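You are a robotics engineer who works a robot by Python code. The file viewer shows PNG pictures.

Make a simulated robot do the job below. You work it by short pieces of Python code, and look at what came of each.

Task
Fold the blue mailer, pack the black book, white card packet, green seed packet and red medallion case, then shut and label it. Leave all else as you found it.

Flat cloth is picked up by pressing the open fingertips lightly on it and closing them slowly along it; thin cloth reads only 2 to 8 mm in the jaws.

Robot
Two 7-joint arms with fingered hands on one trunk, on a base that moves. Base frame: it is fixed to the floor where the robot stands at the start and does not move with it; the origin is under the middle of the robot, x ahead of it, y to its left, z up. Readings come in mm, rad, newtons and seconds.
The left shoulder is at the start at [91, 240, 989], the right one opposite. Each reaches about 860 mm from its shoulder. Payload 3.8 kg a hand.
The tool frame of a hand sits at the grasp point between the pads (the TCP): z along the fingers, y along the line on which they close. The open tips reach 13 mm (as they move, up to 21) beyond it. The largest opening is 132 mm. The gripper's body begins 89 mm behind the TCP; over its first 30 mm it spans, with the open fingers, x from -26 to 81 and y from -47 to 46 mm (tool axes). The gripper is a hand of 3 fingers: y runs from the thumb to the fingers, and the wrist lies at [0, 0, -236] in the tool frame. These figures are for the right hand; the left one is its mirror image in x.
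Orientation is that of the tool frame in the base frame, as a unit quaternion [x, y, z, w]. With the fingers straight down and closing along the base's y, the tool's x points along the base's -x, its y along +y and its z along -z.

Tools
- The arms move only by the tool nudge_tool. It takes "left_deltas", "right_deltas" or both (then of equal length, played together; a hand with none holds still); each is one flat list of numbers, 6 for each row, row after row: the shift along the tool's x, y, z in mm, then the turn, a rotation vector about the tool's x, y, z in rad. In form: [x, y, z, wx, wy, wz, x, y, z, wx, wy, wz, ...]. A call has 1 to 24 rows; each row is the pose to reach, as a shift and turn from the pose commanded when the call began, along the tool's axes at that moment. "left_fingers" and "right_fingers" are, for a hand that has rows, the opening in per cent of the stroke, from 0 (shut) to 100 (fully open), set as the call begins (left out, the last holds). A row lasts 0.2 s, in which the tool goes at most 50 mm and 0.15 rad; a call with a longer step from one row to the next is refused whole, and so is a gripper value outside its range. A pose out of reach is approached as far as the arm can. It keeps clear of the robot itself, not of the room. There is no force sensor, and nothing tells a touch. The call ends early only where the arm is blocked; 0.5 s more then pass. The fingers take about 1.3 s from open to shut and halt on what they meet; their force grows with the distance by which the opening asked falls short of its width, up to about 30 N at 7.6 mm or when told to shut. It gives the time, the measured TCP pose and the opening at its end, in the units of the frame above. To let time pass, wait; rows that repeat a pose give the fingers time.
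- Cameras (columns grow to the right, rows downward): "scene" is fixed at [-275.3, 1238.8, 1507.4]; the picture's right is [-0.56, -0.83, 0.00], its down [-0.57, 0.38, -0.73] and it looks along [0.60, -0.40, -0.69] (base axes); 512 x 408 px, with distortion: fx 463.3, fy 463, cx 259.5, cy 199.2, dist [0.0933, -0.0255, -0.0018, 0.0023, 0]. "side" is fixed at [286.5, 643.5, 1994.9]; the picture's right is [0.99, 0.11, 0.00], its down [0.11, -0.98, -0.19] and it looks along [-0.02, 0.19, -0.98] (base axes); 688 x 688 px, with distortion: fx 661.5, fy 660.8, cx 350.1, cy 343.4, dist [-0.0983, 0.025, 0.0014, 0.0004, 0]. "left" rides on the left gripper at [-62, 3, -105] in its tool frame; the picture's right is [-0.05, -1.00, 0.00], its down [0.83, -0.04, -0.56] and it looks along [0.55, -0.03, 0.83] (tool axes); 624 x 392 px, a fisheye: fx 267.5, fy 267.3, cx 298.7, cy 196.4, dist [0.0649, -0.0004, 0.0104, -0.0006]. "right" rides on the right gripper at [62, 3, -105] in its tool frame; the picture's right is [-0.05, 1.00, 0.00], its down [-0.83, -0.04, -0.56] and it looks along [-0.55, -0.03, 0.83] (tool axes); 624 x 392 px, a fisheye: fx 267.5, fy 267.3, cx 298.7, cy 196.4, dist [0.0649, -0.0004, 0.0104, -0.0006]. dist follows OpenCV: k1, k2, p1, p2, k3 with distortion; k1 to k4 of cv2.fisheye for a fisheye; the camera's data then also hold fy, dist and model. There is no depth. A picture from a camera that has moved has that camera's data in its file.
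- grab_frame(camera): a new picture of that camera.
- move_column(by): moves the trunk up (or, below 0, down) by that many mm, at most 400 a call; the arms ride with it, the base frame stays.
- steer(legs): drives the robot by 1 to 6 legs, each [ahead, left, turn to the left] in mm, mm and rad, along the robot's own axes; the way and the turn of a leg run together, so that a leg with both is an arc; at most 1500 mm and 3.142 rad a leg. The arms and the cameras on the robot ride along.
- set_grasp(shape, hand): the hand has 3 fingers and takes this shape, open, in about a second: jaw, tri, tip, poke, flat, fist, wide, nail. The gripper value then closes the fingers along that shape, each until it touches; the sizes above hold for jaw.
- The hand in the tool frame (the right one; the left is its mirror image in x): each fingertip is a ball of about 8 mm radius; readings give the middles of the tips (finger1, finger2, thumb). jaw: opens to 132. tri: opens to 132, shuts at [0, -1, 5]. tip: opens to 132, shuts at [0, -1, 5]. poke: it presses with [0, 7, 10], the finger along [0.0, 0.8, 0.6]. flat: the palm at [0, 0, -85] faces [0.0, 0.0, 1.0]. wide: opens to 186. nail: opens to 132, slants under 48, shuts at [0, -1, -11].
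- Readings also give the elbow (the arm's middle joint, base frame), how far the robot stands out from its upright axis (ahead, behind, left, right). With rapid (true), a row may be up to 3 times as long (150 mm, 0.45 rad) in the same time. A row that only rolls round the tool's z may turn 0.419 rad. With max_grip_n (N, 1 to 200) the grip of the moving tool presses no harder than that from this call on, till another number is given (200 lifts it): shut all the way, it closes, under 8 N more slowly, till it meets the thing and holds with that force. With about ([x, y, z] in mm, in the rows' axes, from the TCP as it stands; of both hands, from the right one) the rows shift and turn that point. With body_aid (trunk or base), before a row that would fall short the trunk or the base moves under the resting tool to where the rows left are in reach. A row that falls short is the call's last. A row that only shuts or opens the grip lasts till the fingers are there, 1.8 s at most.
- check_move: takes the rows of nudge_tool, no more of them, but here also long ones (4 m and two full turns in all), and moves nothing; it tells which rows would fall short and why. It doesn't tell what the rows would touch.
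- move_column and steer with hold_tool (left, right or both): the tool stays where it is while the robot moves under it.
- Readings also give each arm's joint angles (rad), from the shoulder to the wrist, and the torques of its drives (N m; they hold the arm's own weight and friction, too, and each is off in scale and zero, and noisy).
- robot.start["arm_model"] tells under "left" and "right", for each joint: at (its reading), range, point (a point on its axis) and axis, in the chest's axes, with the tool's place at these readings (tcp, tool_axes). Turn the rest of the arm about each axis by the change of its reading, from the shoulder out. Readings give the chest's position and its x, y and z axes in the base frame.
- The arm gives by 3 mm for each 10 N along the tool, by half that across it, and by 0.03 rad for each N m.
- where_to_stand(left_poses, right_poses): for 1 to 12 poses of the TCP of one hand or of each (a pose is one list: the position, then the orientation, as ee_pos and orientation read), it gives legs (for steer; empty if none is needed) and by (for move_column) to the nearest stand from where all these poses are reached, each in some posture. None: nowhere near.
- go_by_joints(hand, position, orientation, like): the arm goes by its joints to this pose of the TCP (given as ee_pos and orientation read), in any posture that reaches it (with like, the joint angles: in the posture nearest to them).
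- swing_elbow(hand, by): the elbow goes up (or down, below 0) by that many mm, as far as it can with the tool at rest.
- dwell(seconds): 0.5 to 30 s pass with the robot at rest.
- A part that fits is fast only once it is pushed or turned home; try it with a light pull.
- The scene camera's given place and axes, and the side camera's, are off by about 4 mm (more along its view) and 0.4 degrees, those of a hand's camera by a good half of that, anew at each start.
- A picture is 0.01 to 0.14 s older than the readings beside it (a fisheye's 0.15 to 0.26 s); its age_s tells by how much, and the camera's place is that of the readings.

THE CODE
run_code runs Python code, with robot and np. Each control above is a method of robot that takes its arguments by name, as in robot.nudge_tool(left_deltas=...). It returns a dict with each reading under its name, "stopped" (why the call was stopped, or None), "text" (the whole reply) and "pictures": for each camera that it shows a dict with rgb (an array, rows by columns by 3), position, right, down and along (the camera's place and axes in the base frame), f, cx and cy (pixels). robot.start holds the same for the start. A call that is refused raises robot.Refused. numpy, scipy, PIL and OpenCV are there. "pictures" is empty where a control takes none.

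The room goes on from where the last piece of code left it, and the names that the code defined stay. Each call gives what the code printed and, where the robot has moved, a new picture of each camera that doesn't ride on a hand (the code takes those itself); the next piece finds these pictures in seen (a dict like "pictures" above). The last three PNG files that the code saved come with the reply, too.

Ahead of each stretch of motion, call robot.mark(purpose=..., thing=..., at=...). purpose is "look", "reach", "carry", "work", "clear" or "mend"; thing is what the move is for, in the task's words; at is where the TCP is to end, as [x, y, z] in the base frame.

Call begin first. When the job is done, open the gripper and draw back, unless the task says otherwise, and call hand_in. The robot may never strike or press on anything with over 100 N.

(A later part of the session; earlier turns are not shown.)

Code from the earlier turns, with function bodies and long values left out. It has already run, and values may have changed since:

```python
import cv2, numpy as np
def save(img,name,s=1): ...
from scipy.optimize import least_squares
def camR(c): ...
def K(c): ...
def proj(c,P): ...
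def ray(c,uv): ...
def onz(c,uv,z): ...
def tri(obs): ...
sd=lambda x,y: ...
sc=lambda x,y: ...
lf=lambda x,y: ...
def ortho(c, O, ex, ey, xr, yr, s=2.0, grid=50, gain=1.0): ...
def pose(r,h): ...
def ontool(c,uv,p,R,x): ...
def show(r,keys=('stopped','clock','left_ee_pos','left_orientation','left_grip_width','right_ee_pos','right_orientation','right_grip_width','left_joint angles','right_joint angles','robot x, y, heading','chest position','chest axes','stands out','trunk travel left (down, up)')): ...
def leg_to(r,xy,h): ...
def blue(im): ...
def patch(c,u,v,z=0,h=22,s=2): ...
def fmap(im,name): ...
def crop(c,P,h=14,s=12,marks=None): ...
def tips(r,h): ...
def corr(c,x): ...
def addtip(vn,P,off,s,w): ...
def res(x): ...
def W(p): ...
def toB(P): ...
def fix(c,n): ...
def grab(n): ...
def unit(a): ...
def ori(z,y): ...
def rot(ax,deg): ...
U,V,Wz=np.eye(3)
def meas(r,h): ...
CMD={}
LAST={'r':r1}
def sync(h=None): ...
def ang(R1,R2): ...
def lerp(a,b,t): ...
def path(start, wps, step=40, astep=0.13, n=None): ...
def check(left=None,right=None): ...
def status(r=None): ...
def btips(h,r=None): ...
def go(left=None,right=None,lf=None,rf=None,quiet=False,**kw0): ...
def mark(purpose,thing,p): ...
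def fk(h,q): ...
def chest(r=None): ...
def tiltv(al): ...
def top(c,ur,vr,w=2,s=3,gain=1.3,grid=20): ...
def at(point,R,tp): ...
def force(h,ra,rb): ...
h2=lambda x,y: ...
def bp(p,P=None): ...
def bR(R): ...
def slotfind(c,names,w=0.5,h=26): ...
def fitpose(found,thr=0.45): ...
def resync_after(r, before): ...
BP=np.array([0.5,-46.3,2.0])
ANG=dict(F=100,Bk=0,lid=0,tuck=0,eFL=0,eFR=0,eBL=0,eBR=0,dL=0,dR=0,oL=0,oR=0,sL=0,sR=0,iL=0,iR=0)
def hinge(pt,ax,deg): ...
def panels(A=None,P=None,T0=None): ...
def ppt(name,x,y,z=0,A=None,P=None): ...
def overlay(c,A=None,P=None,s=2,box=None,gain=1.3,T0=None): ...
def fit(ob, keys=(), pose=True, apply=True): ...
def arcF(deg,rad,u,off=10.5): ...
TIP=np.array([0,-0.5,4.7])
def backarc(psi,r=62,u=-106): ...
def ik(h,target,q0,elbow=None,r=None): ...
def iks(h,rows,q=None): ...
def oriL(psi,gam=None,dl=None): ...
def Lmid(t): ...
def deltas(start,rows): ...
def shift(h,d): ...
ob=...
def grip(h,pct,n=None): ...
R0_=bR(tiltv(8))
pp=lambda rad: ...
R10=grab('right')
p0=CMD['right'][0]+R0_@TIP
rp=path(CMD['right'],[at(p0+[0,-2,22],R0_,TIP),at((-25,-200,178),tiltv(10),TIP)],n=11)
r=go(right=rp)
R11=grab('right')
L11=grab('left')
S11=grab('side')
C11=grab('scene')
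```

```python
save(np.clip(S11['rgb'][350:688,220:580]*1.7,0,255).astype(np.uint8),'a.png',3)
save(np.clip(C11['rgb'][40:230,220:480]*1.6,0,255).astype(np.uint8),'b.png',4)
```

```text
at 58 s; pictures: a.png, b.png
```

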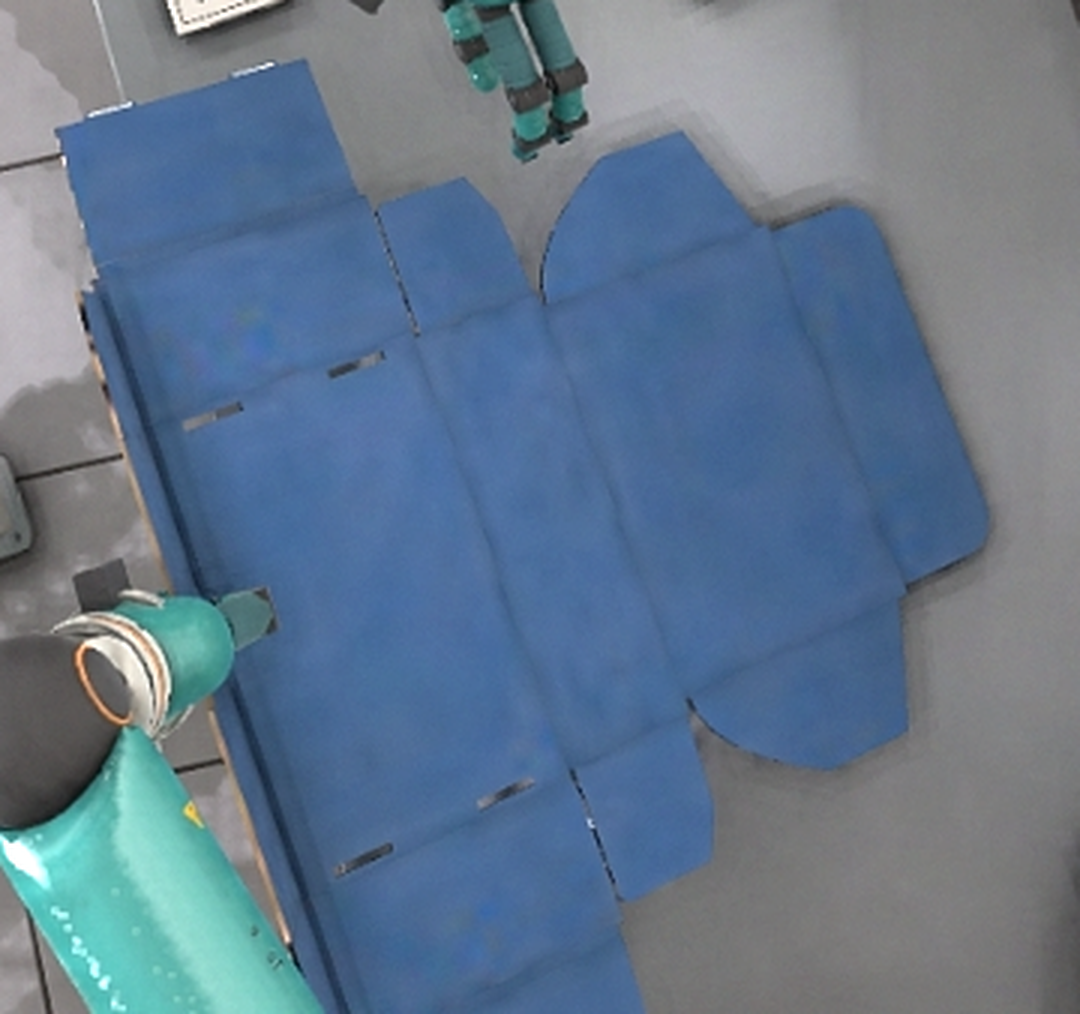

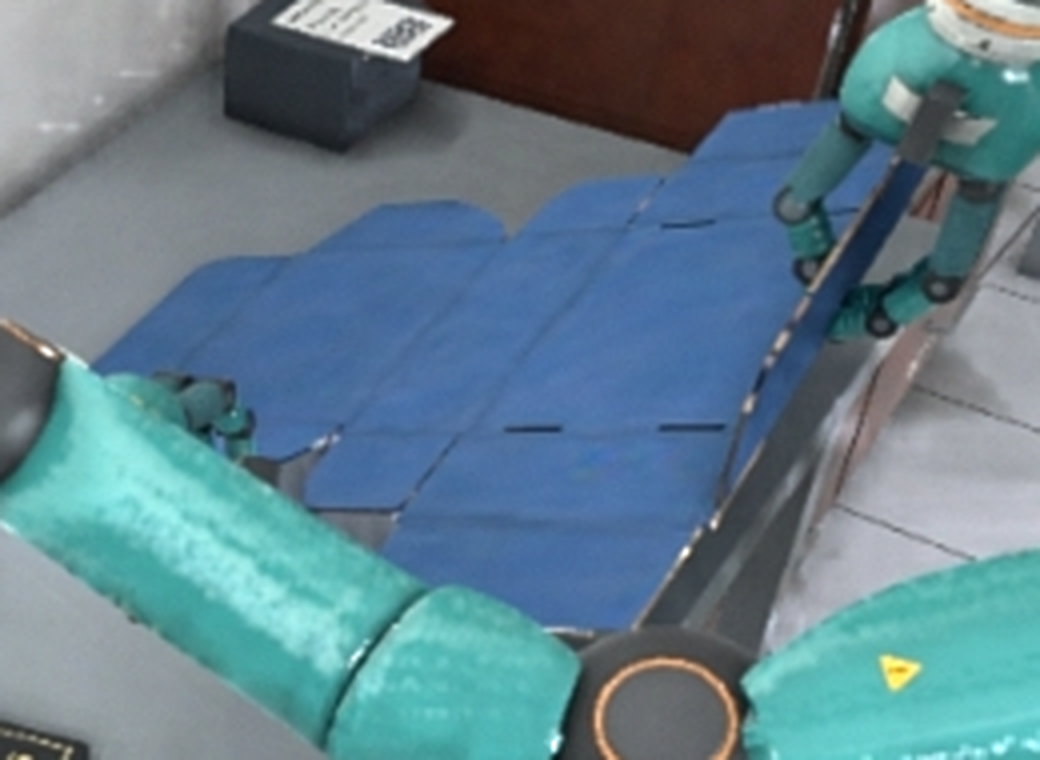

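```python
def px(x0,y0,s): return lambda x,y:(x0+(x+.5)/s-.5,y0+(y+.5)/s-.5)
def T0of(x):
    T=np.eye(4); T[:3,:3]=rot(U,x[1])@rot(V,x[2]); T[2,3]=x[0]; return T
def fit6(ob,keys,x0):
    def unpack(x):
        A=dict(ANG); A.update(dict(zip(keys,x[6:]))); return A,x[:3],T0of(x[3:6])
    def f(x):
        pn=panels(*unpack(x)); o=[]
        for c,uv,n,*q in ob:
            X=W((pn[n][0]@[q[0],q[1],q[2] if len(q)>2 else 0,1])[:3]); o+=list((proj(c,X)[0]-uv)*np.linalg.norm(X-c['position'])/c['f'])
        return np.r_[o,(x[6:]-[ANG[k] for k in keys])*0.02]
    s=least_squares(f,np.r_[x0,[ANG[k] for k in keys]]); print(s.x[:6],dict(zip(keys,s.x[6:].round(1).tolist())),'res',s.fun); return unpack(s.x)
a=px(220,350,3); b=px(220,40,4)
ob=[(S11,a(213,417),'base',-116.4,-41.7),(S11,a(356,366),'base',-116.4,41.7),(S11,a(506,795),'base',116.4,41.7),(S11,a(364,860),'base',116.4,-41.7),(S11,a(683,131),'dL',-181,281),(S11,a(907,731),'dR',181,281),(S11,a(464,177),'eBL',-195,139),(S11,a(305,59),'iL',-284,74),
(C11,b(534,429),'base',-116.4,41.7),(C11,b(692,427),'base',-116.4,-41.7),(C11,b(688,224),'base',116.4,41.7),(C11,b(384,204),'dR',181,281),
(L11,h2(554,150),'eBL',-195,139),(L11,h2(499,170),'eBL',-170,152),(L11,h2(413,149),'lid',-113,157),(L11,h2(547,474),'dL',-181,281),(L11,h2(475,486),'tuck',-107,368),
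(R11,h2(452,329),'F',10,-157.5),(R11,h2(495,490),'F',-10,-157.5)]
A,P,T0=fit6(ob,['F','Bk','lid','tuck','oL','eBL'],[0,-125,0,130,-22,0])
pn=panels(A,P,T0); pt=lambda n,x,y,z=0:(pn[n][0]@[x,y,z,1])[:3]
for k,q in dict(pinch=('Bk',-106,141),crease=('Bk',-106,79),creaseR=('Bk',106,79),ear=('eBL',-195,139),ear0=('eBL',-195,82),flap=('iL',-284,74),flapF=('iL',-284,-74),fc=('base',-25,-79),end=('tuck',0,384),endL=('tuck',-88,384)).items(): print(k,pt(*q))
p,R=meas(LAST['r'],'right'); print('right pinch in wall',np.linalg.inv(pn['F'][0])@np.r_[p+R@TIP,1])
save(overlay(L11,A,P,T0=T0),'a.png'); save(overlay(R11,A,P,T0=T0),'b.png')
```

```text
[  -3.1 -124.9    2.4  134.6  -21.3   -0. ] {'F': 67.5, 'Bk': -0.7, 'lid': 2.4, 'tuck': 1.5, 'oL': -0.7, 'eBL': 0.8} res [-0.   0.3 -0.1  0.6 -0.7 -1.1 -0.7 -0.5 -0.8  0.7  0.6  0.4 -0.2  0.5  0.7  0.7 -0.7 -0.3 -0.8 -0.1 -0.2 -0.  -1.7  0.6 -0.2 -0.   0.1  0.5 -0.6 -1.9 -0.4
  0.  -0.1 -0.2  0.3  1.3 -0.2 -0.6 -0.2 -0.   0.   0.  -0.   0. ]
pinch [-114.6    1.5   82.5]
crease [-112.1  -55.9  105.8]
creaseR [ 99.7 -46.8 105.9]
ear [-203.4   -3.7   84.2]
ear0 [-201.2  -56.5  105.6]
flap [-289.7  -68.9  105.7]
flapF [-283.9 -206.6  159.5]
fc [ -25.  -199.5  163.3]
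end [-18.4 235.1   2.1]
endL [-106.3  231.3    2. ]
right pinch in wall [-25.3 -95.    0.3   1. ]
at 58 s; pictures: a.png, b.png
```

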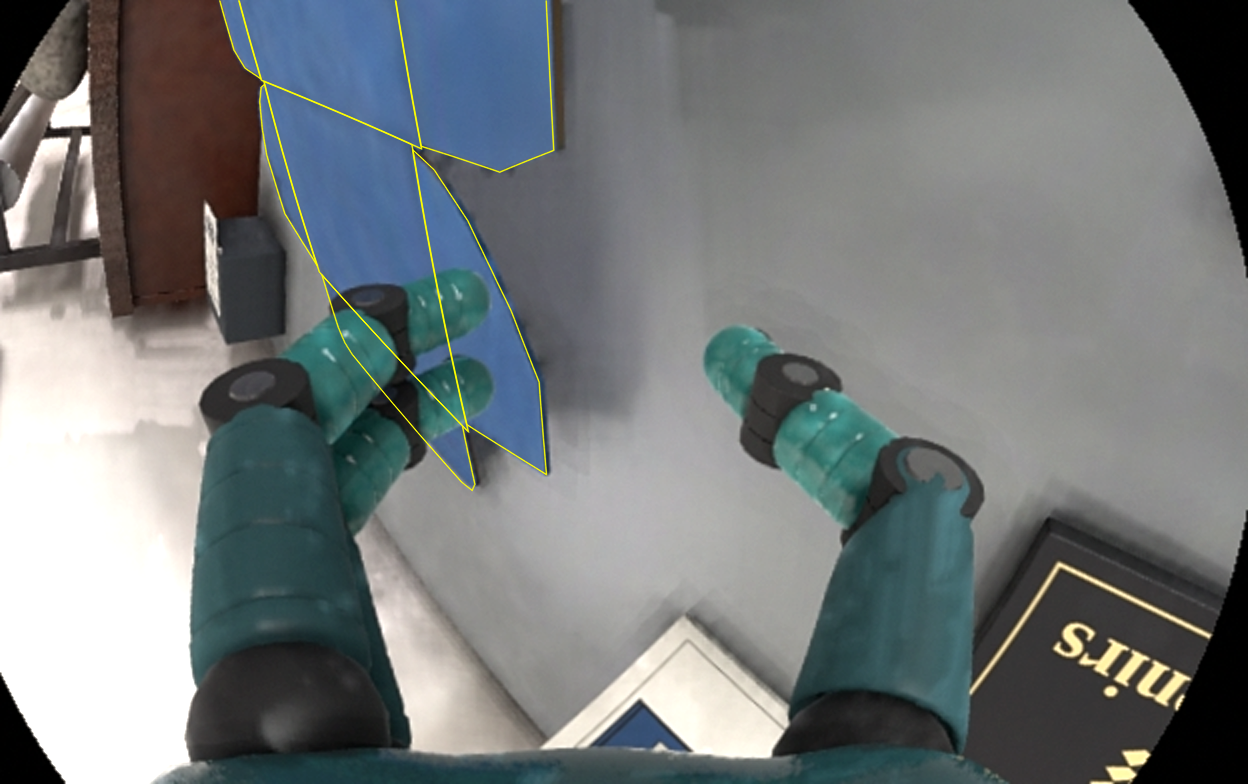

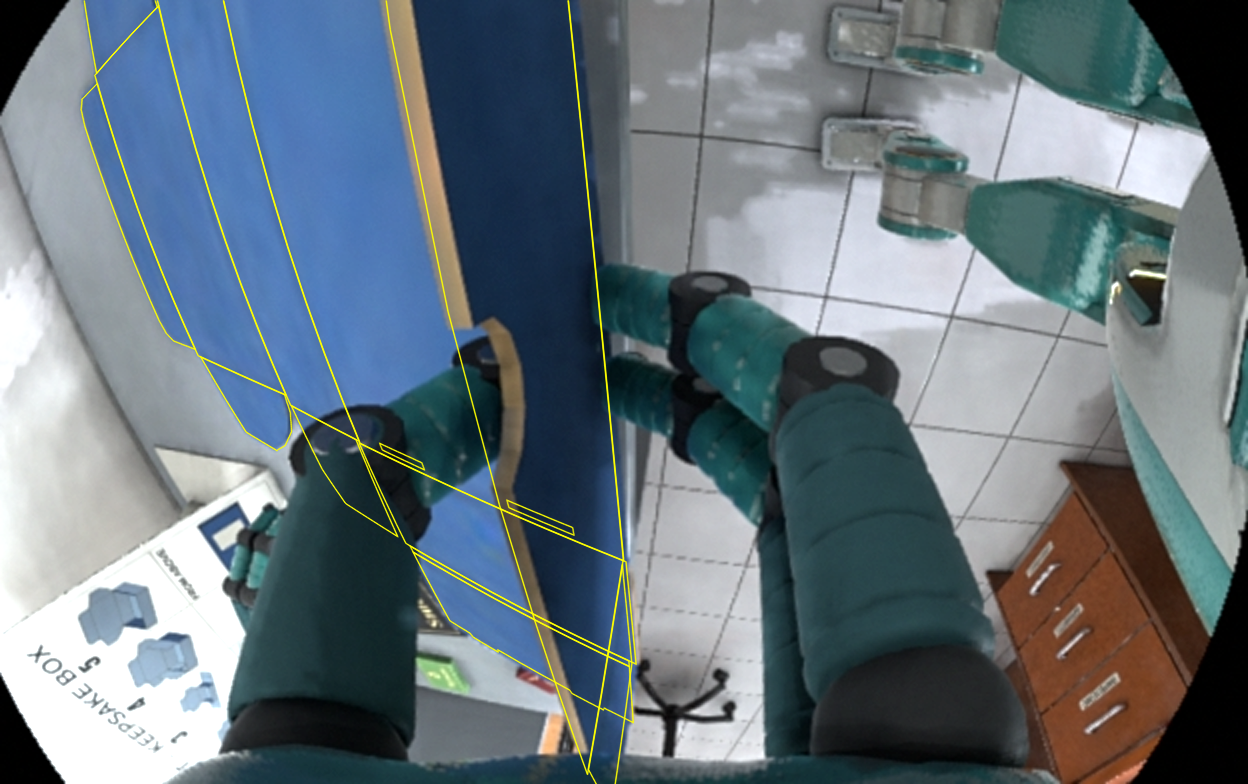

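```python
def oriL(psi,yaw=0):
    a=np.radians(psi); er=np.array([0,np.cos(a),np.sin(a)]); n=np.array([0,np.sin(a),-np.cos(a)])
    gam=np.interp(psi,[10,75],[11,0]); dl=np.interp(psi,[-22,30,80],[10,16,28])
    return rot(Wz,yaw)@ori(U-er*np.tan(np.radians(dl))-Wz*np.tan(np.radians(gam)),-n)
PU,PRAD=-104,61
tgt=at(pt('Bk',PU,79+PRAD,-1.2),oriL(-22,2.4),TIP)
lp=path(CMD['left'],[tgt],n=9)
check(lp); iks('left',[tgt])
mark('reach','blue mailer',tgt[0])
r=go(lp); L12=grab('left'); save(overlay(L12,A,P,T0=T0),'a.png')
```

```text
every row is in reach
left fingertips at the last pose, as now bent (base frame): [[355.0, 662.0, 920.0], [376.0, 669.0, 911.0], [339.0, 667.0, 854.0]]
left [-117.    1.   83.] 1.11 0.67 -0.46 0.83 -0.84 1.54 1.85 err 0.0 elbow [-367. -265.  163.]
left p [-118.     3.    85.1] err [-1.   2.   2.2] aerr [0.3 0.4 0.1] g 50.5 q 1.10 0.64 -0.38 0.82 -0.92 1.57 1.88 elb [-359. -264.  159.]
right p [ -24.4 -199.9  183.6] err [0.6 1.4 1.1] aerr [-0.1 -0.3 -0. ] g 0.0 q 2.03 0.62 -1.23 2.02 1.62 -1.63 -1.30 elb [ 269. -189.  406.]
at 60 s; pictures: scene, side, a.png
```

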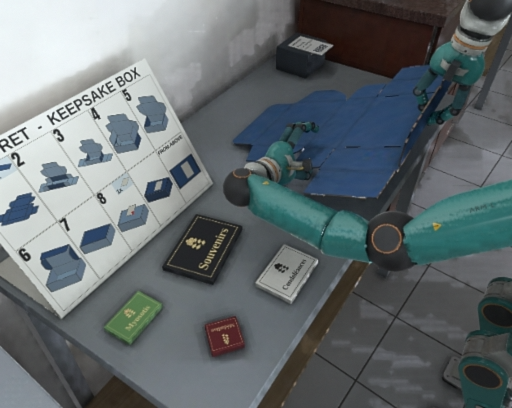

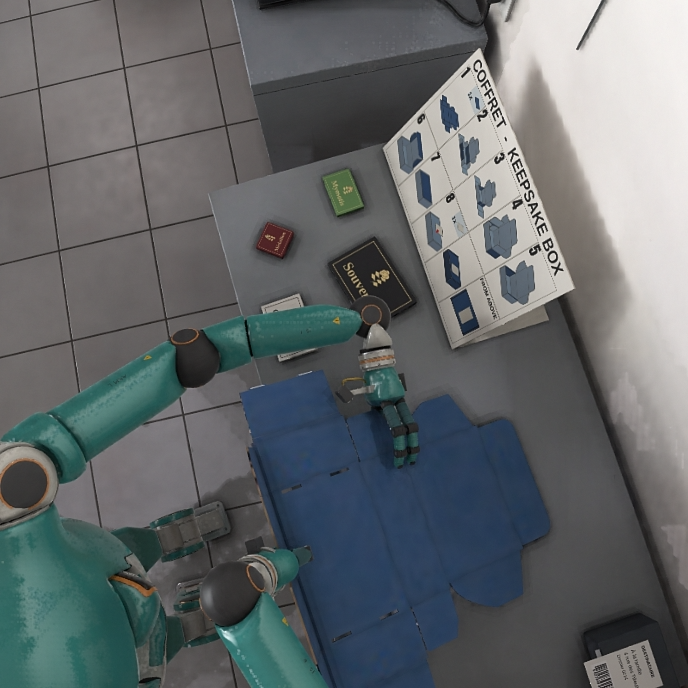

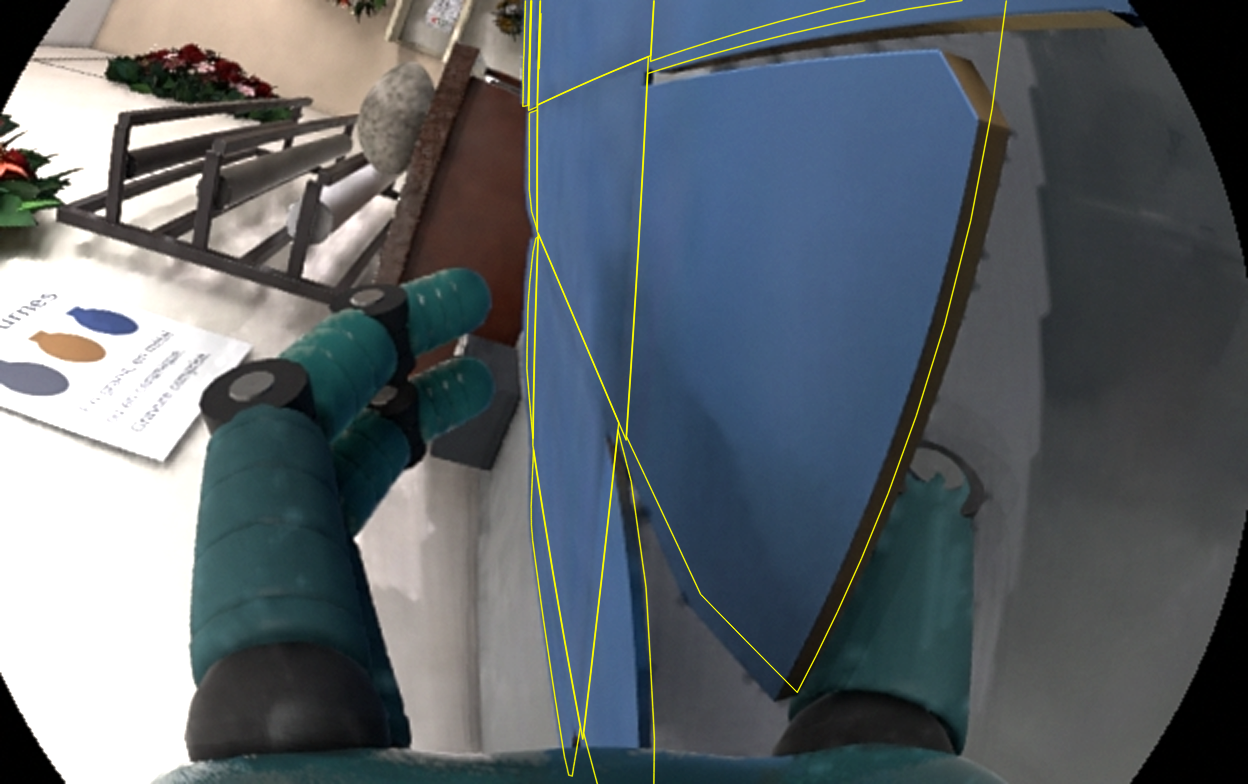

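```python
shift('left',(-0.8,1.6,1.8)); shift('right',(0.3,0.8,1.0))
mark('work','blue mailer',(-110,-25,60))
go([tgt,tgt],lf=12,quiet=True); r=grip('left',0,18)
def twohand(t,theta=None,tilt=10):
    s=t*t*(3-2*t)*0.5+t*0.5
    yaw=2.4+(0.5-2.4)*s; beta=21.3*(1-s); th_=62*s if theta is None else theta
    Fc=np.array([-25,-199.5,163.3])*(1-s)+np.array([-25,-207,0.3])*s; Z=rot(Wz,yaw)
    b=np.radians(beta); ps=np.radians(th_-beta); fw=np.radians(88.8*(1-s)+80*s)
    pl=Fc+Z@(np.array([PU+25,158*np.cos(b),-158*np.sin(b)])+PRAD*np.array([0,np.cos(ps),np.sin(ps)])-1.2*np.array([0,-np.sin(ps),np.cos(ps)]))
    pr_=Fc+Z@np.array([0,-16*np.cos(fw)-1.2*(s),16*np.sin(fw)-0.3*(1-s)])
    return at(pl,oriL(th_-beta,yaw),TIP),at(pr_,rot(Wz,0.5*s)@tiltv(tilt),TIP)
l0,r0=twohand(0); print(l0[0]-CMD['left'][0],r0[0]-CMD['right'][0])
seq=[twohand(t) for t in np.linspace(0,1,19)[1:]]
lp=[a for a,b in seq]; rp=[b for a,b in seq]
print(max(ang(a[1],b[1]) for a,b in zip(lp,lp[1:])))
check(lp,rp)
if min(r['left_fingertips'][0][1],r['left_fingertips'][1][1])-r['left_fingertips'][2][1]>11:
    r=go(lp,rp); print(r['left_fingertips'],r['right_fingertips'])
    BP[:]=[0,-127.8,0.5]; ANG.update(F=80,Bk=62)
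    L13=grab('left'); S13=grab('side'); C13=grab('scene')
    save(overlay(S13,s=3,box=(220,350,580,688)),'a.png'); save(overlay(C13,s=4,box=(220,0,480,260)),'b.png'); save(overlay(L13),'c.png')
```

```text
grip left None 1.3 [[-12.1, 7.1, 5.7], [12.0, 8.3, 5.2], [-0.5, -8.2, 2.9]] 62.8
[0.1 0.4 0.8] [-0.3 -0.6 -0. ]
0.10027989477354957
every row is in reach
left fingertips at the last pose, as now bent (base frame): [[323.0, 650.0, 849.0], [335.0, 644.0, 868.0], [341.0, 655.0, 852.0]]
right fingertips at the last pose, as now bent (base frame): [[190.0, 489.0, 815.0], [180.0, 511.0, 815.0], [198.0, 506.0, 819.0]]
left p [-112.   -18.7   56.4] err [-2.1  0.9  0.8] aerr [ 0.1 -0.1  0.5] g 1.5 q 1.06 0.65 -0.34 1.02 -1.20 1.57 0.58 elb [-366. -275.  152.]
right p [ -23.6 -215.9   16.7] err [ 1.3 -3.7 -3.9] aerr [-0.5 -0.3  0.1] g 0.0 q 1.76 0.51 -1.50 2.04 1.23 -1.46 -1.21 elb [ 262. -182.  306.]
[[-11.8, 9.8, 5.9], [11.9, 4.6, 2.8], [-0.5, -8.2, 2.9]] [[12.6, 8.2, 6.0], [-11.8, 9.5, 4.7], [-0.3, -5.9, 4.5]]
at 67 s; pictures: scene, side, a.png, b.png, c.png
```

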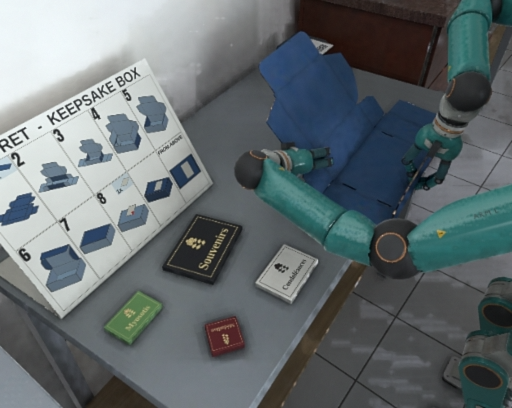

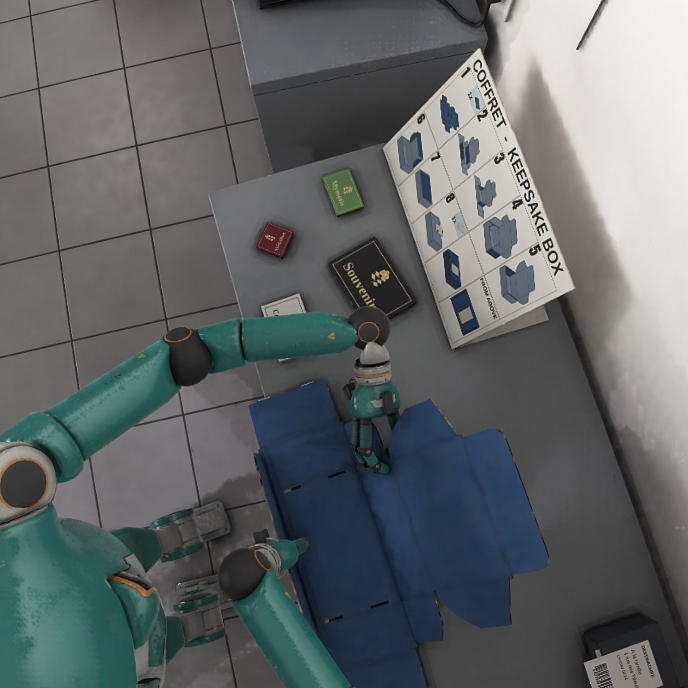

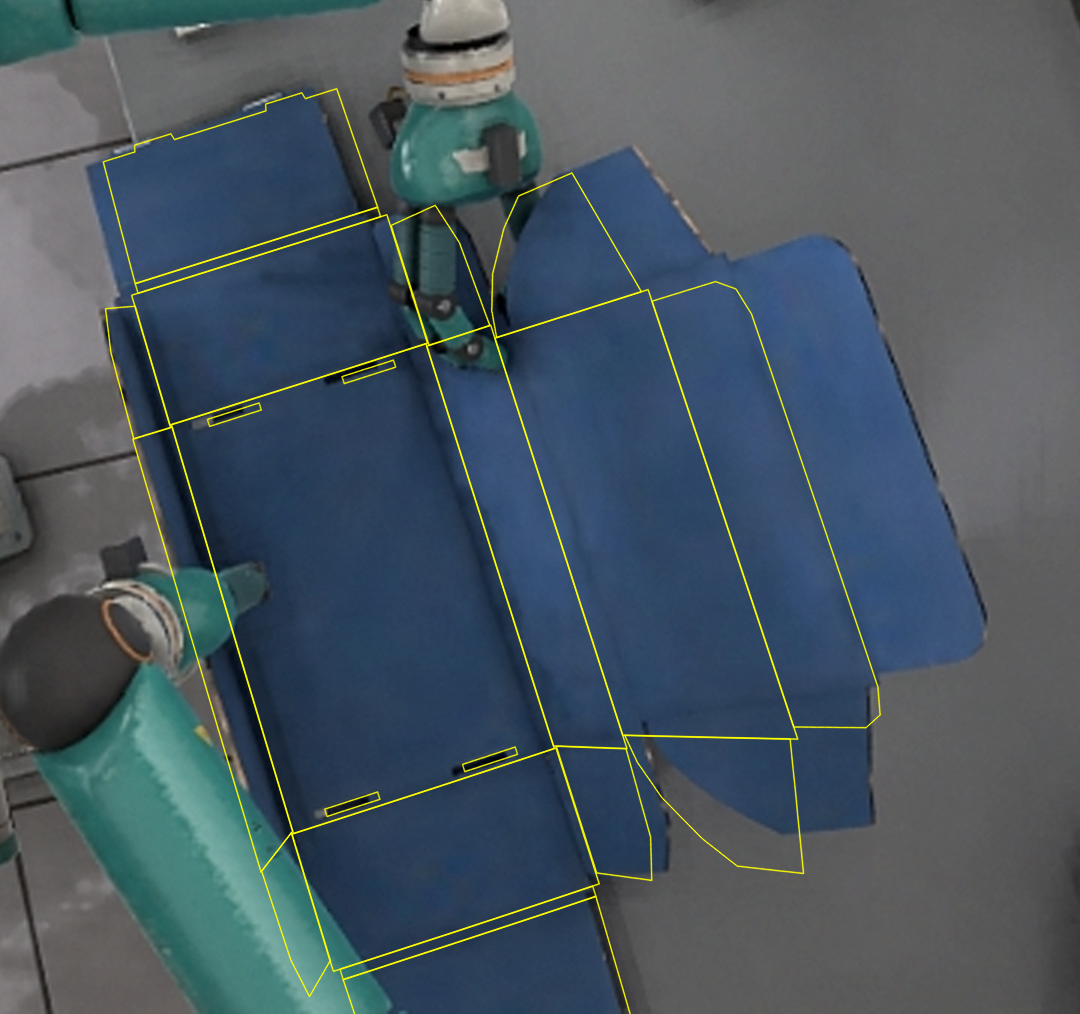

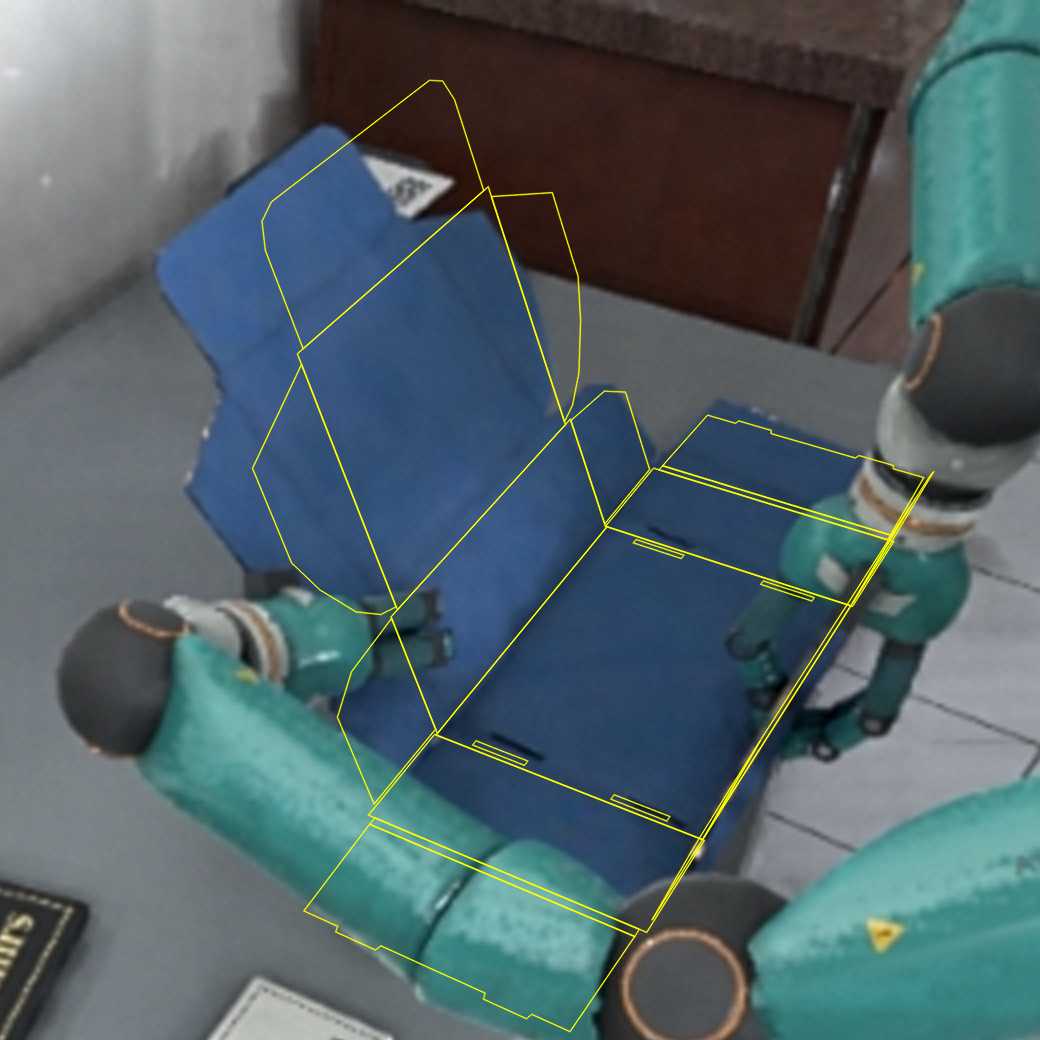

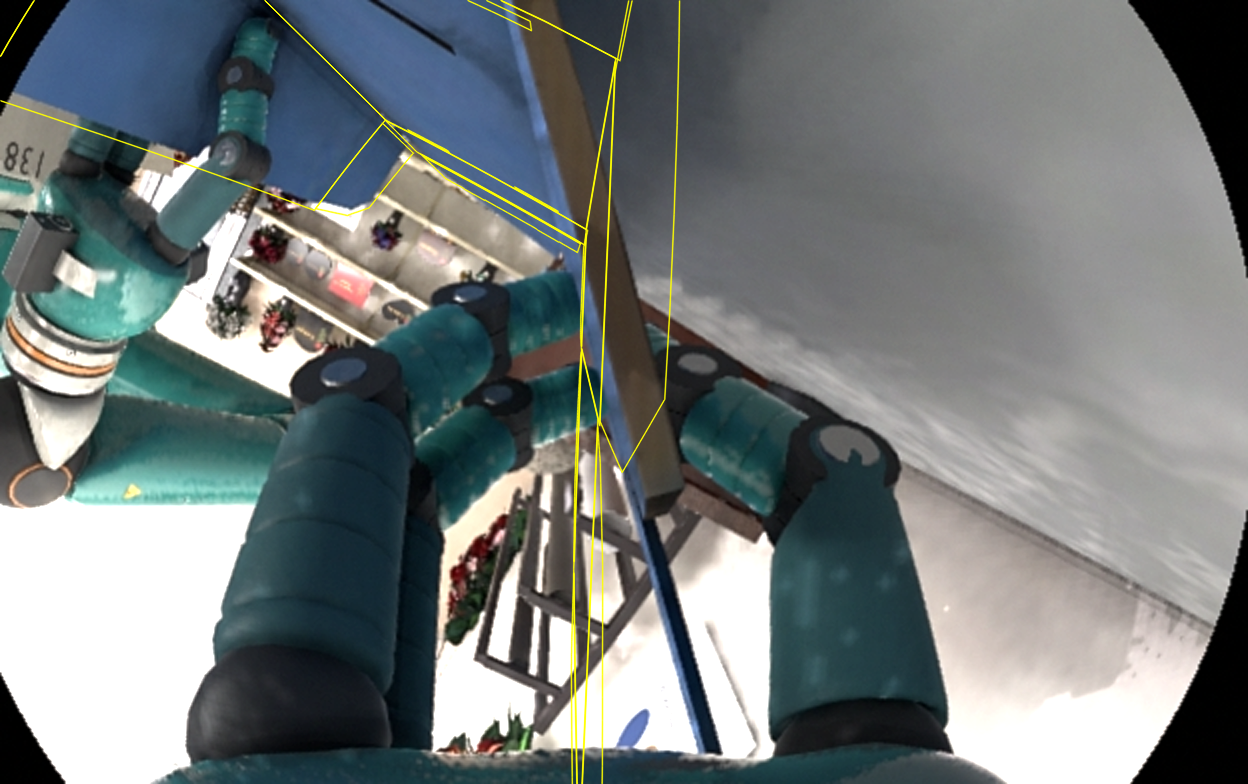

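```python
save(np.clip(S13['rgb'][350:688,220:580]*1.9,0,255).astype(np.uint8),'a.png',3)
a=px(220,350,3); b=px(220,0,4)
ob=[(S13,a(220,419),'base',-116.4,-41.7),(S13,a(351,372),'base',-116.4,41.7),(S13,a(479,763),'base',116.4,41.7),(S13,a(341,807),'base',116.4,-41.7),(S13,a(636,147),'dL',-181,281),(S13,a(874,823),'dR',181,281),(S13,a(88,167),'iL',-284,-74),(S13,a(668,870),'eBR',195,139),
(C13,b(516,746),'base',-116.4,41.7),(C13,b(673,534),'base',116.4,41.7),(C13,b(485,212),'dR',181,281),(C13,b(186,487),'dL',-181,281),(C13,b(719,400),'iR',284,74),(C13,b(327,125),'tuck',97,382),(C13,b(156,262),'tuck',-97,382),
(L13,h2(352,228),'eFR',170,-152)]
A,P,T0=fit6(ob,['F','Bk','lid','tuck'],[0,-133,0,5,4,0])
pn=panels(A,P,T0); pt=lambda n,x,y,z=0:(pn[n][0]@[x,y,z,1])[:3]
for k,q in dict(crease=('Bk',-106,79),creaseR=('Bk',106,79),fc=('base',-25,-79)).items(): print(k,pt(*q))
p,R=meas(LAST['r'],'right'); print('right pinch in wall',np.linalg.inv(pn['F'][0])@np.r_[p+R@TIP,1])
print('left tips in wall',[(np.linalg.inv(pn['Bk'][0])@np.r_[q,1])[:3] for q in btips('left')])
```

```text
[  -0.9 -135.6    1.1    8.8    3.3   -0.4] {'F': 95.5, 'Bk': 38.4, 'lid': 5.2, 'tuck': -2.7} res [-0.9 -0.5  1.1  1.2 -0.3  0.8 -0.5  1.3 -0.7  0.1 -1.9  2.2 -1.4 -0.8  0.3  0.1 -0.2 -0.2 -1.3  2.2 -1.6 -0.3 -1.6  0.8 -0.6 -0.9  0.3 -0.1 -1.5 -1.2  0.1
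 -0.2  0.3 -0.5  0.1 -0.1]
crease [-108.3  -58.7   12.6]
creaseR [103.7 -54.8  14.1]
fc [ -24.4 -214.9    4.1]
right pinch in wall [-24.2 -87.   -0.1   1. ]
left tips in wall [array([-108.3,  122.2,   10.6]), array([-101. ,  145.4,   13.7]), array([-106.4,  139.4,   -2.2])]
at 67 s; pictures: a.png
```

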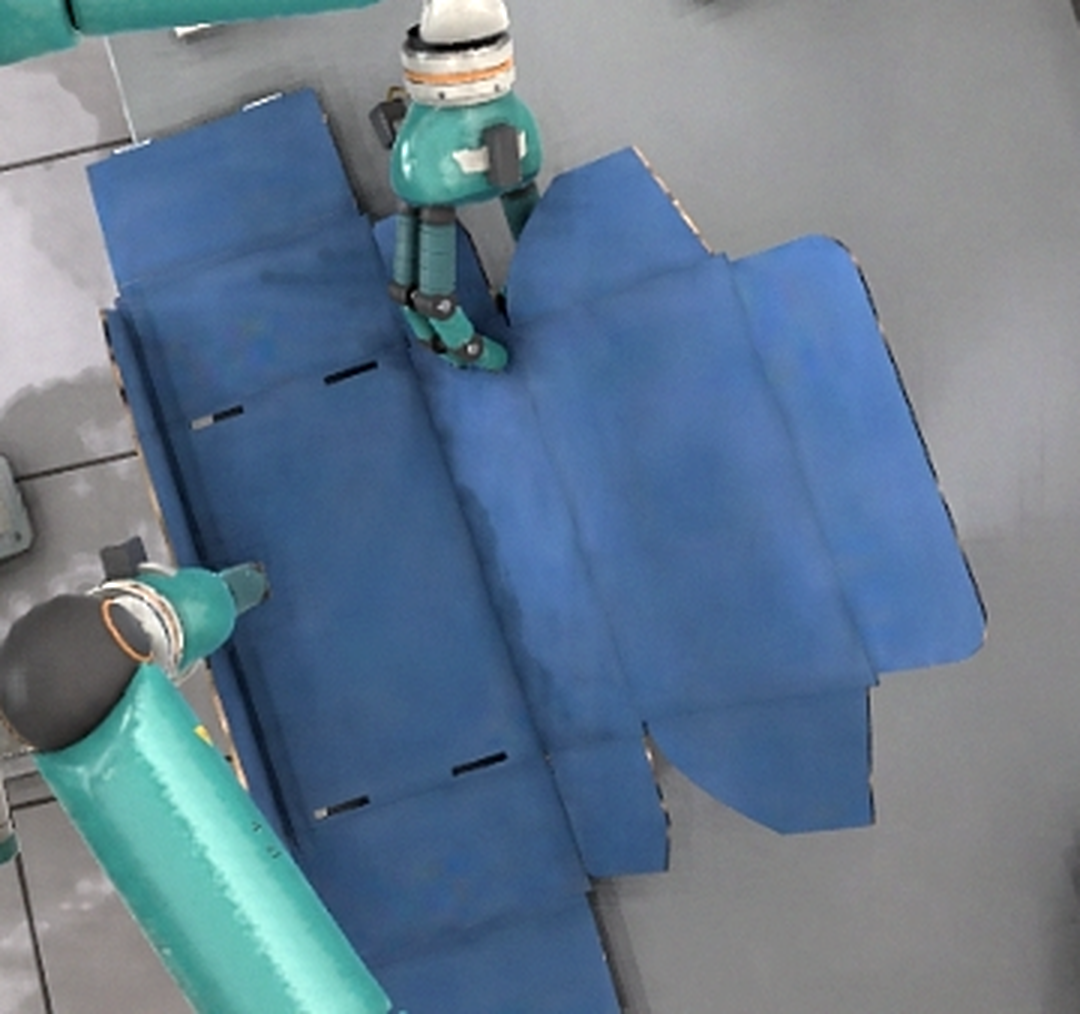

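```python
Z=rot(Wz,0.7)
def backpose(th_,rad=59.5,vc=-52.5):
    a=np.radians(th_); p=np.array([-105,vc-1,0])+Z@(rad*np.array([0,np.cos(a),np.sin(a)])-1.2*np.array([0,-np.sin(a),np.cos(a)]))
    return at(p,oriL(th_,0.7),TIP)
FT=np.array([0,8.,5.]); pf=CMD['right'][0]+CMD['right'][1]@FT
lp=path(CMD['left'],[backpose(t) for t in (68,76,84,92,100)],n=8)
rp=[at(pf+[0,0,-2.0*t],rot(Wz,0.6)@tiltv(10+18*t),FT) for t in np.linspace(0,1,9)[1:]]
mark('work','blue mailer',backpose(133)[0])
r=go(lp,rp); print(r['left_fingertips'],r['right_fingertips'])
r=robot.swing_elbow(hand='right',by=120); LAST['r']=r; print(r['stopped']); status()
BP[:]=[0,-131.5,0.7]; ANG.update(F=85,Bk=100)
L13=grab('left'); S13=grab('side'); C13=grab('scene'); R13=grab('right')
save(overlay(S13,s=3,box=(220,350,580,688)),'a.png'); save(overlay(C13,s=4,box=(220,0,480,260)),'b.png'); save(overlay(R13),'c.png')
```

```text
left p [-111.3  -66.2   61.8] err [-2.3 -2.6  0.9] aerr [ 0.5 -0.3  0.3] g 0.7 q 0.72 0.74 -0.21 1.65 -1.40 1.24 0.30 elb [-421. -359.  110.]
right p [ -26.  -215.8   19.2] err [-1.1 -1.2 -1.3] aerr [-0.1  0.   0.3] g 0.0 q 1.79 0.41 -1.62 2.18 0.90 -1.63 -0.93 elb [ 228. -184.  305.]
[[-13.0, 6.5, 5.4], [11.8, 7.3, 4.5], [0.4, -7.2, 3.2]] [[11.4, 8.3, 5.1], [-10.9, 7.9, 5.3], [-0.4, -7.0, 4.2]]
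None
left p [-111.   -66.2   61.5] err [-2.  -2.7  0.6] aerr [ 0.5 -0.3  0. ] g 0.8 q 0.72 0.74 -0.21 1.66 -1.40 1.25 0.31 elb [-421. -362.  109.]
right p [ -24.8 -215.    19. ] err [ 0.2 -0.4 -1.5] aerr [ 0.1 -0.   0.1] g 0.0 q 2.22 0.32 -1.94 2.18 1.05 -1.23 -0.66 elb [ 163. -193.  423.]
at 70 s; pictures: scene, side, a.png, b.png, c.png
```

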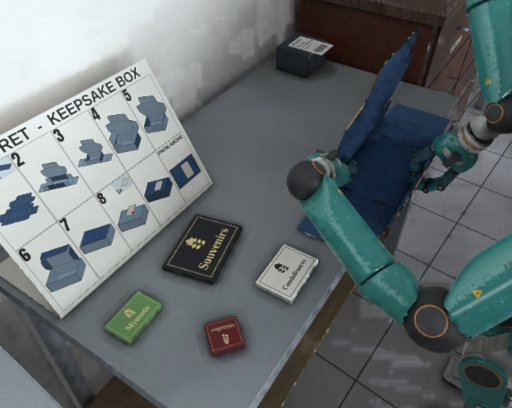

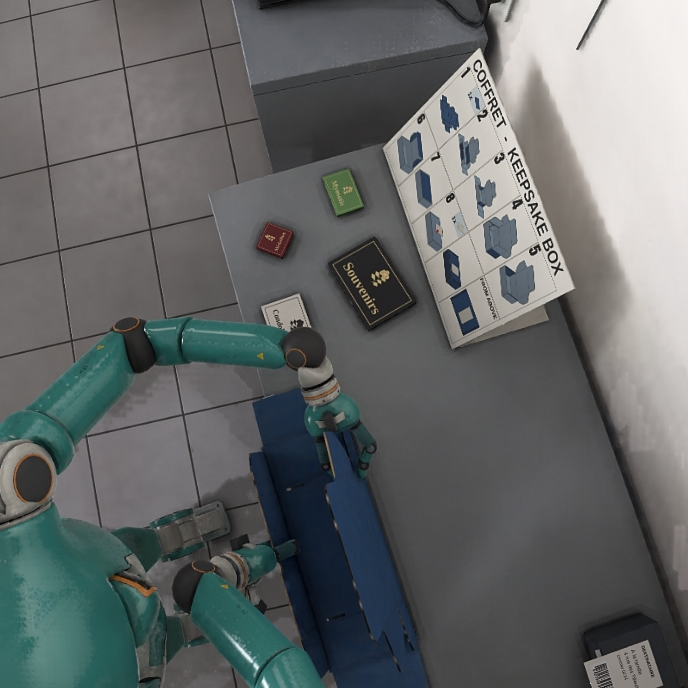

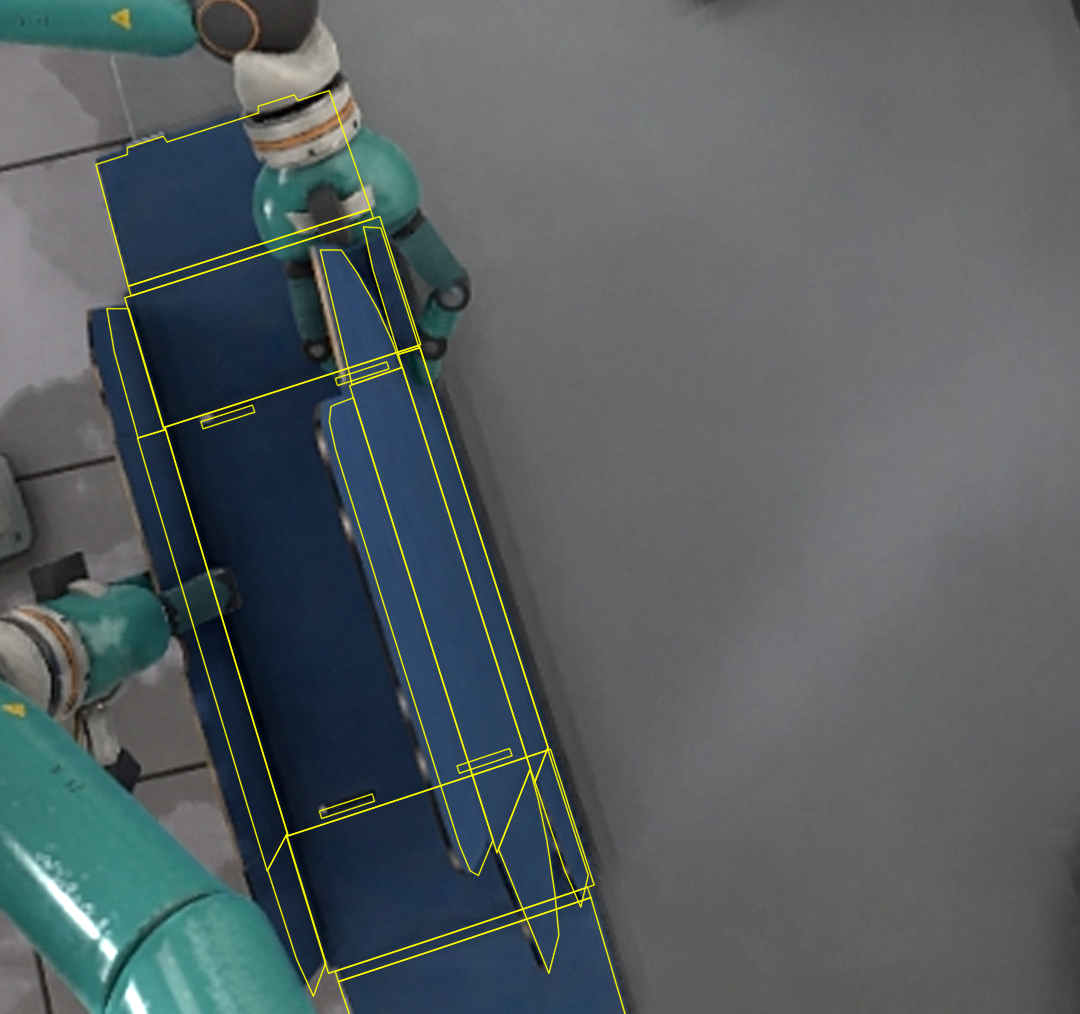

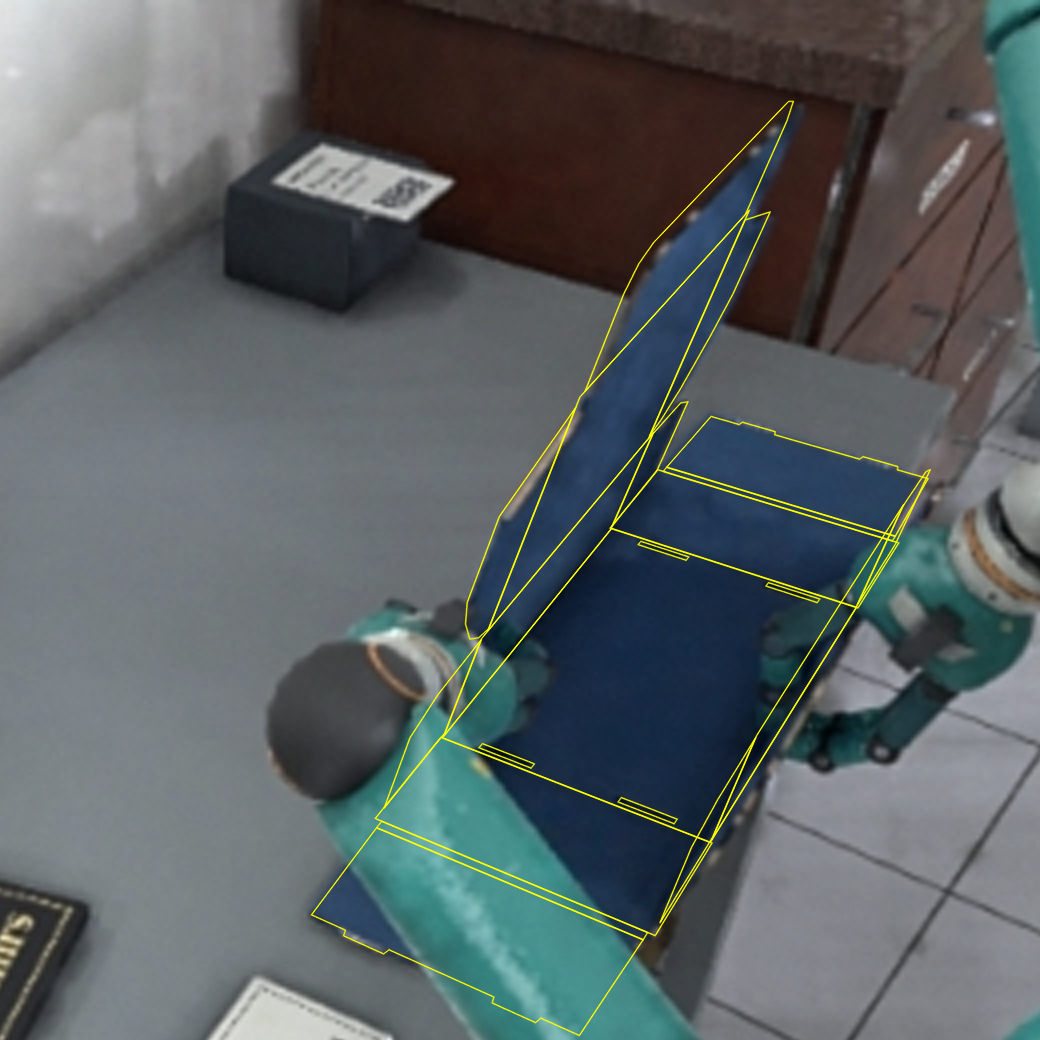

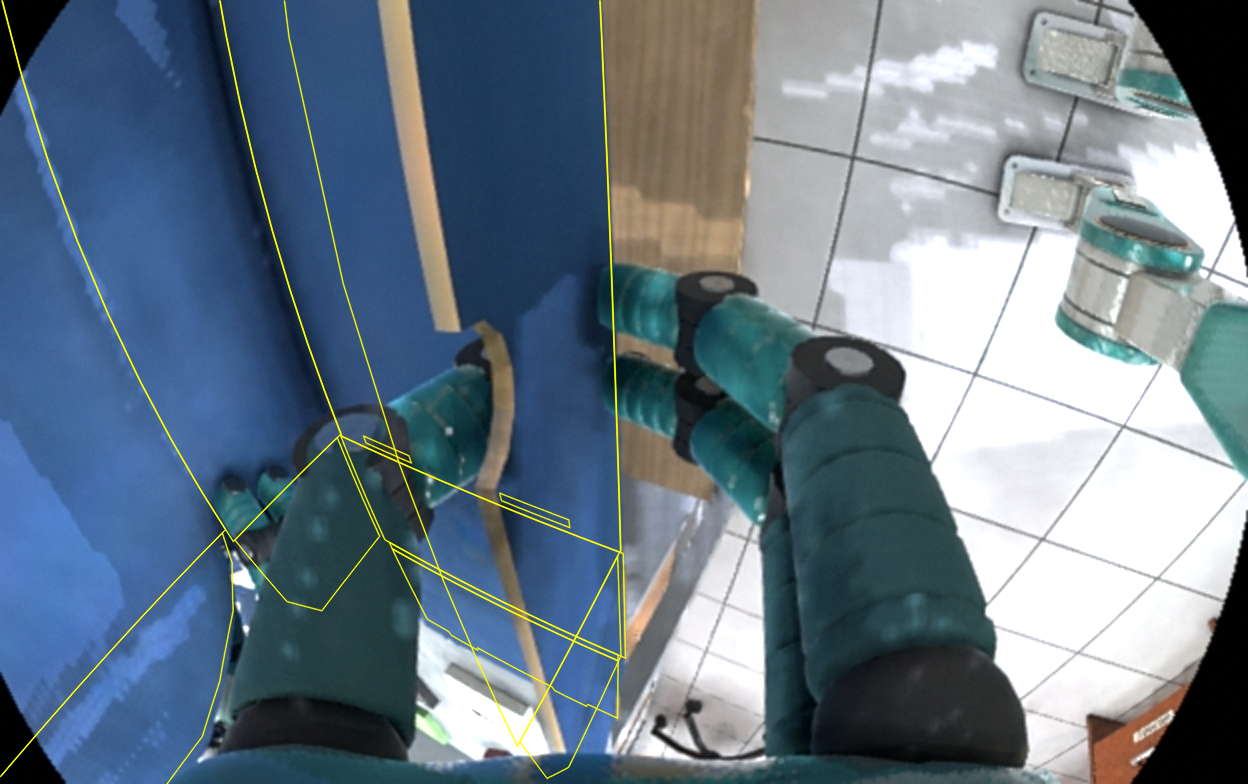

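```python
lp=[backpose(t) for t in (107,114,120,126,130,132,132)]
check(lp)
r=go(lp); print(r['left_fingertips'],r['right_fingertips'])
ANG.update(F=74,Bk=133)
S13=grab('side'); C13=grab('scene'); R13=grab('right')
save(overlay(C13,s=3,box=(220,0,512,300)),'a.png')
lp=[backpose(t) for t in (125,117,109,101,94,88)]
mark('clear','blue mailer',lp[-1][0])
r=go(lp,quiet=True); r=grip('left',45); status()
ANG.update(Bk=89)
S14=grab('side'); C14=grab('scene'); L14=grab('left')
save(overlay(C14,s=3,box=(220,0,512,300)),'b.png'); save(overlay(L14),'c.png')
```

```text
every row is in reach
left fingertips at the last pose, as now bent (base frame): [[269.0, 627.0, 833.0], [260.0, 610.0, 849.0], [273.0, 624.0, 851.0]]
left p [-110.2  -94.8   47.1] err [-1.6 -0.5  0.8] aerr [ 0.4 -0.2  0.1] g 0.8 q 0.44 0.68 -0.12 1.91 -1.53 0.98 -0.18 elb [-426. -445.   70.]
right p [ -24.3 -215.1   18.7] err [ 0.6 -0.5 -1.8] aerr [-0.1  0.   0.1] g 0.0 q 2.22 0.32 -1.94 2.18 1.05 -1.23 -0.66 elb [ 163. -199.  420.]
[[-13.0, 6.5, 5.4], [11.8, 7.3, 4.5], [0.0, -8.3, 2.7]] [[11.4, 8.3, 5.1], [-10.9, 7.9, 5.3], [-0.4, -7.0, 4.2]]
grip left None 58.2 [[-11.9, 37.1, 5.0], [12.2, 38.4, 4.8], [0.3, -38.5, 3.0]] 74.9
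left p [-107.7  -50.2   61.7] err [1.5 0.5 0.1] aerr [0.1 0.1 0.1] g 58.2 q 0.84 0.73 -0.27 1.49 -1.33 1.35 0.43 elb [-412. -330.  124.]
right p [ -25.  -215.    19.1] err [-0.  -0.5 -1.4] aerr [ 0.1 -0.1  0. ] g 0.0 q 2.21 0.31 -1.94 2.17 1.05 -1.23 -0.66 elb [ 162. -197.  420.]
at 75 s; pictures: scene, side, a.png, b.png, c.png
```

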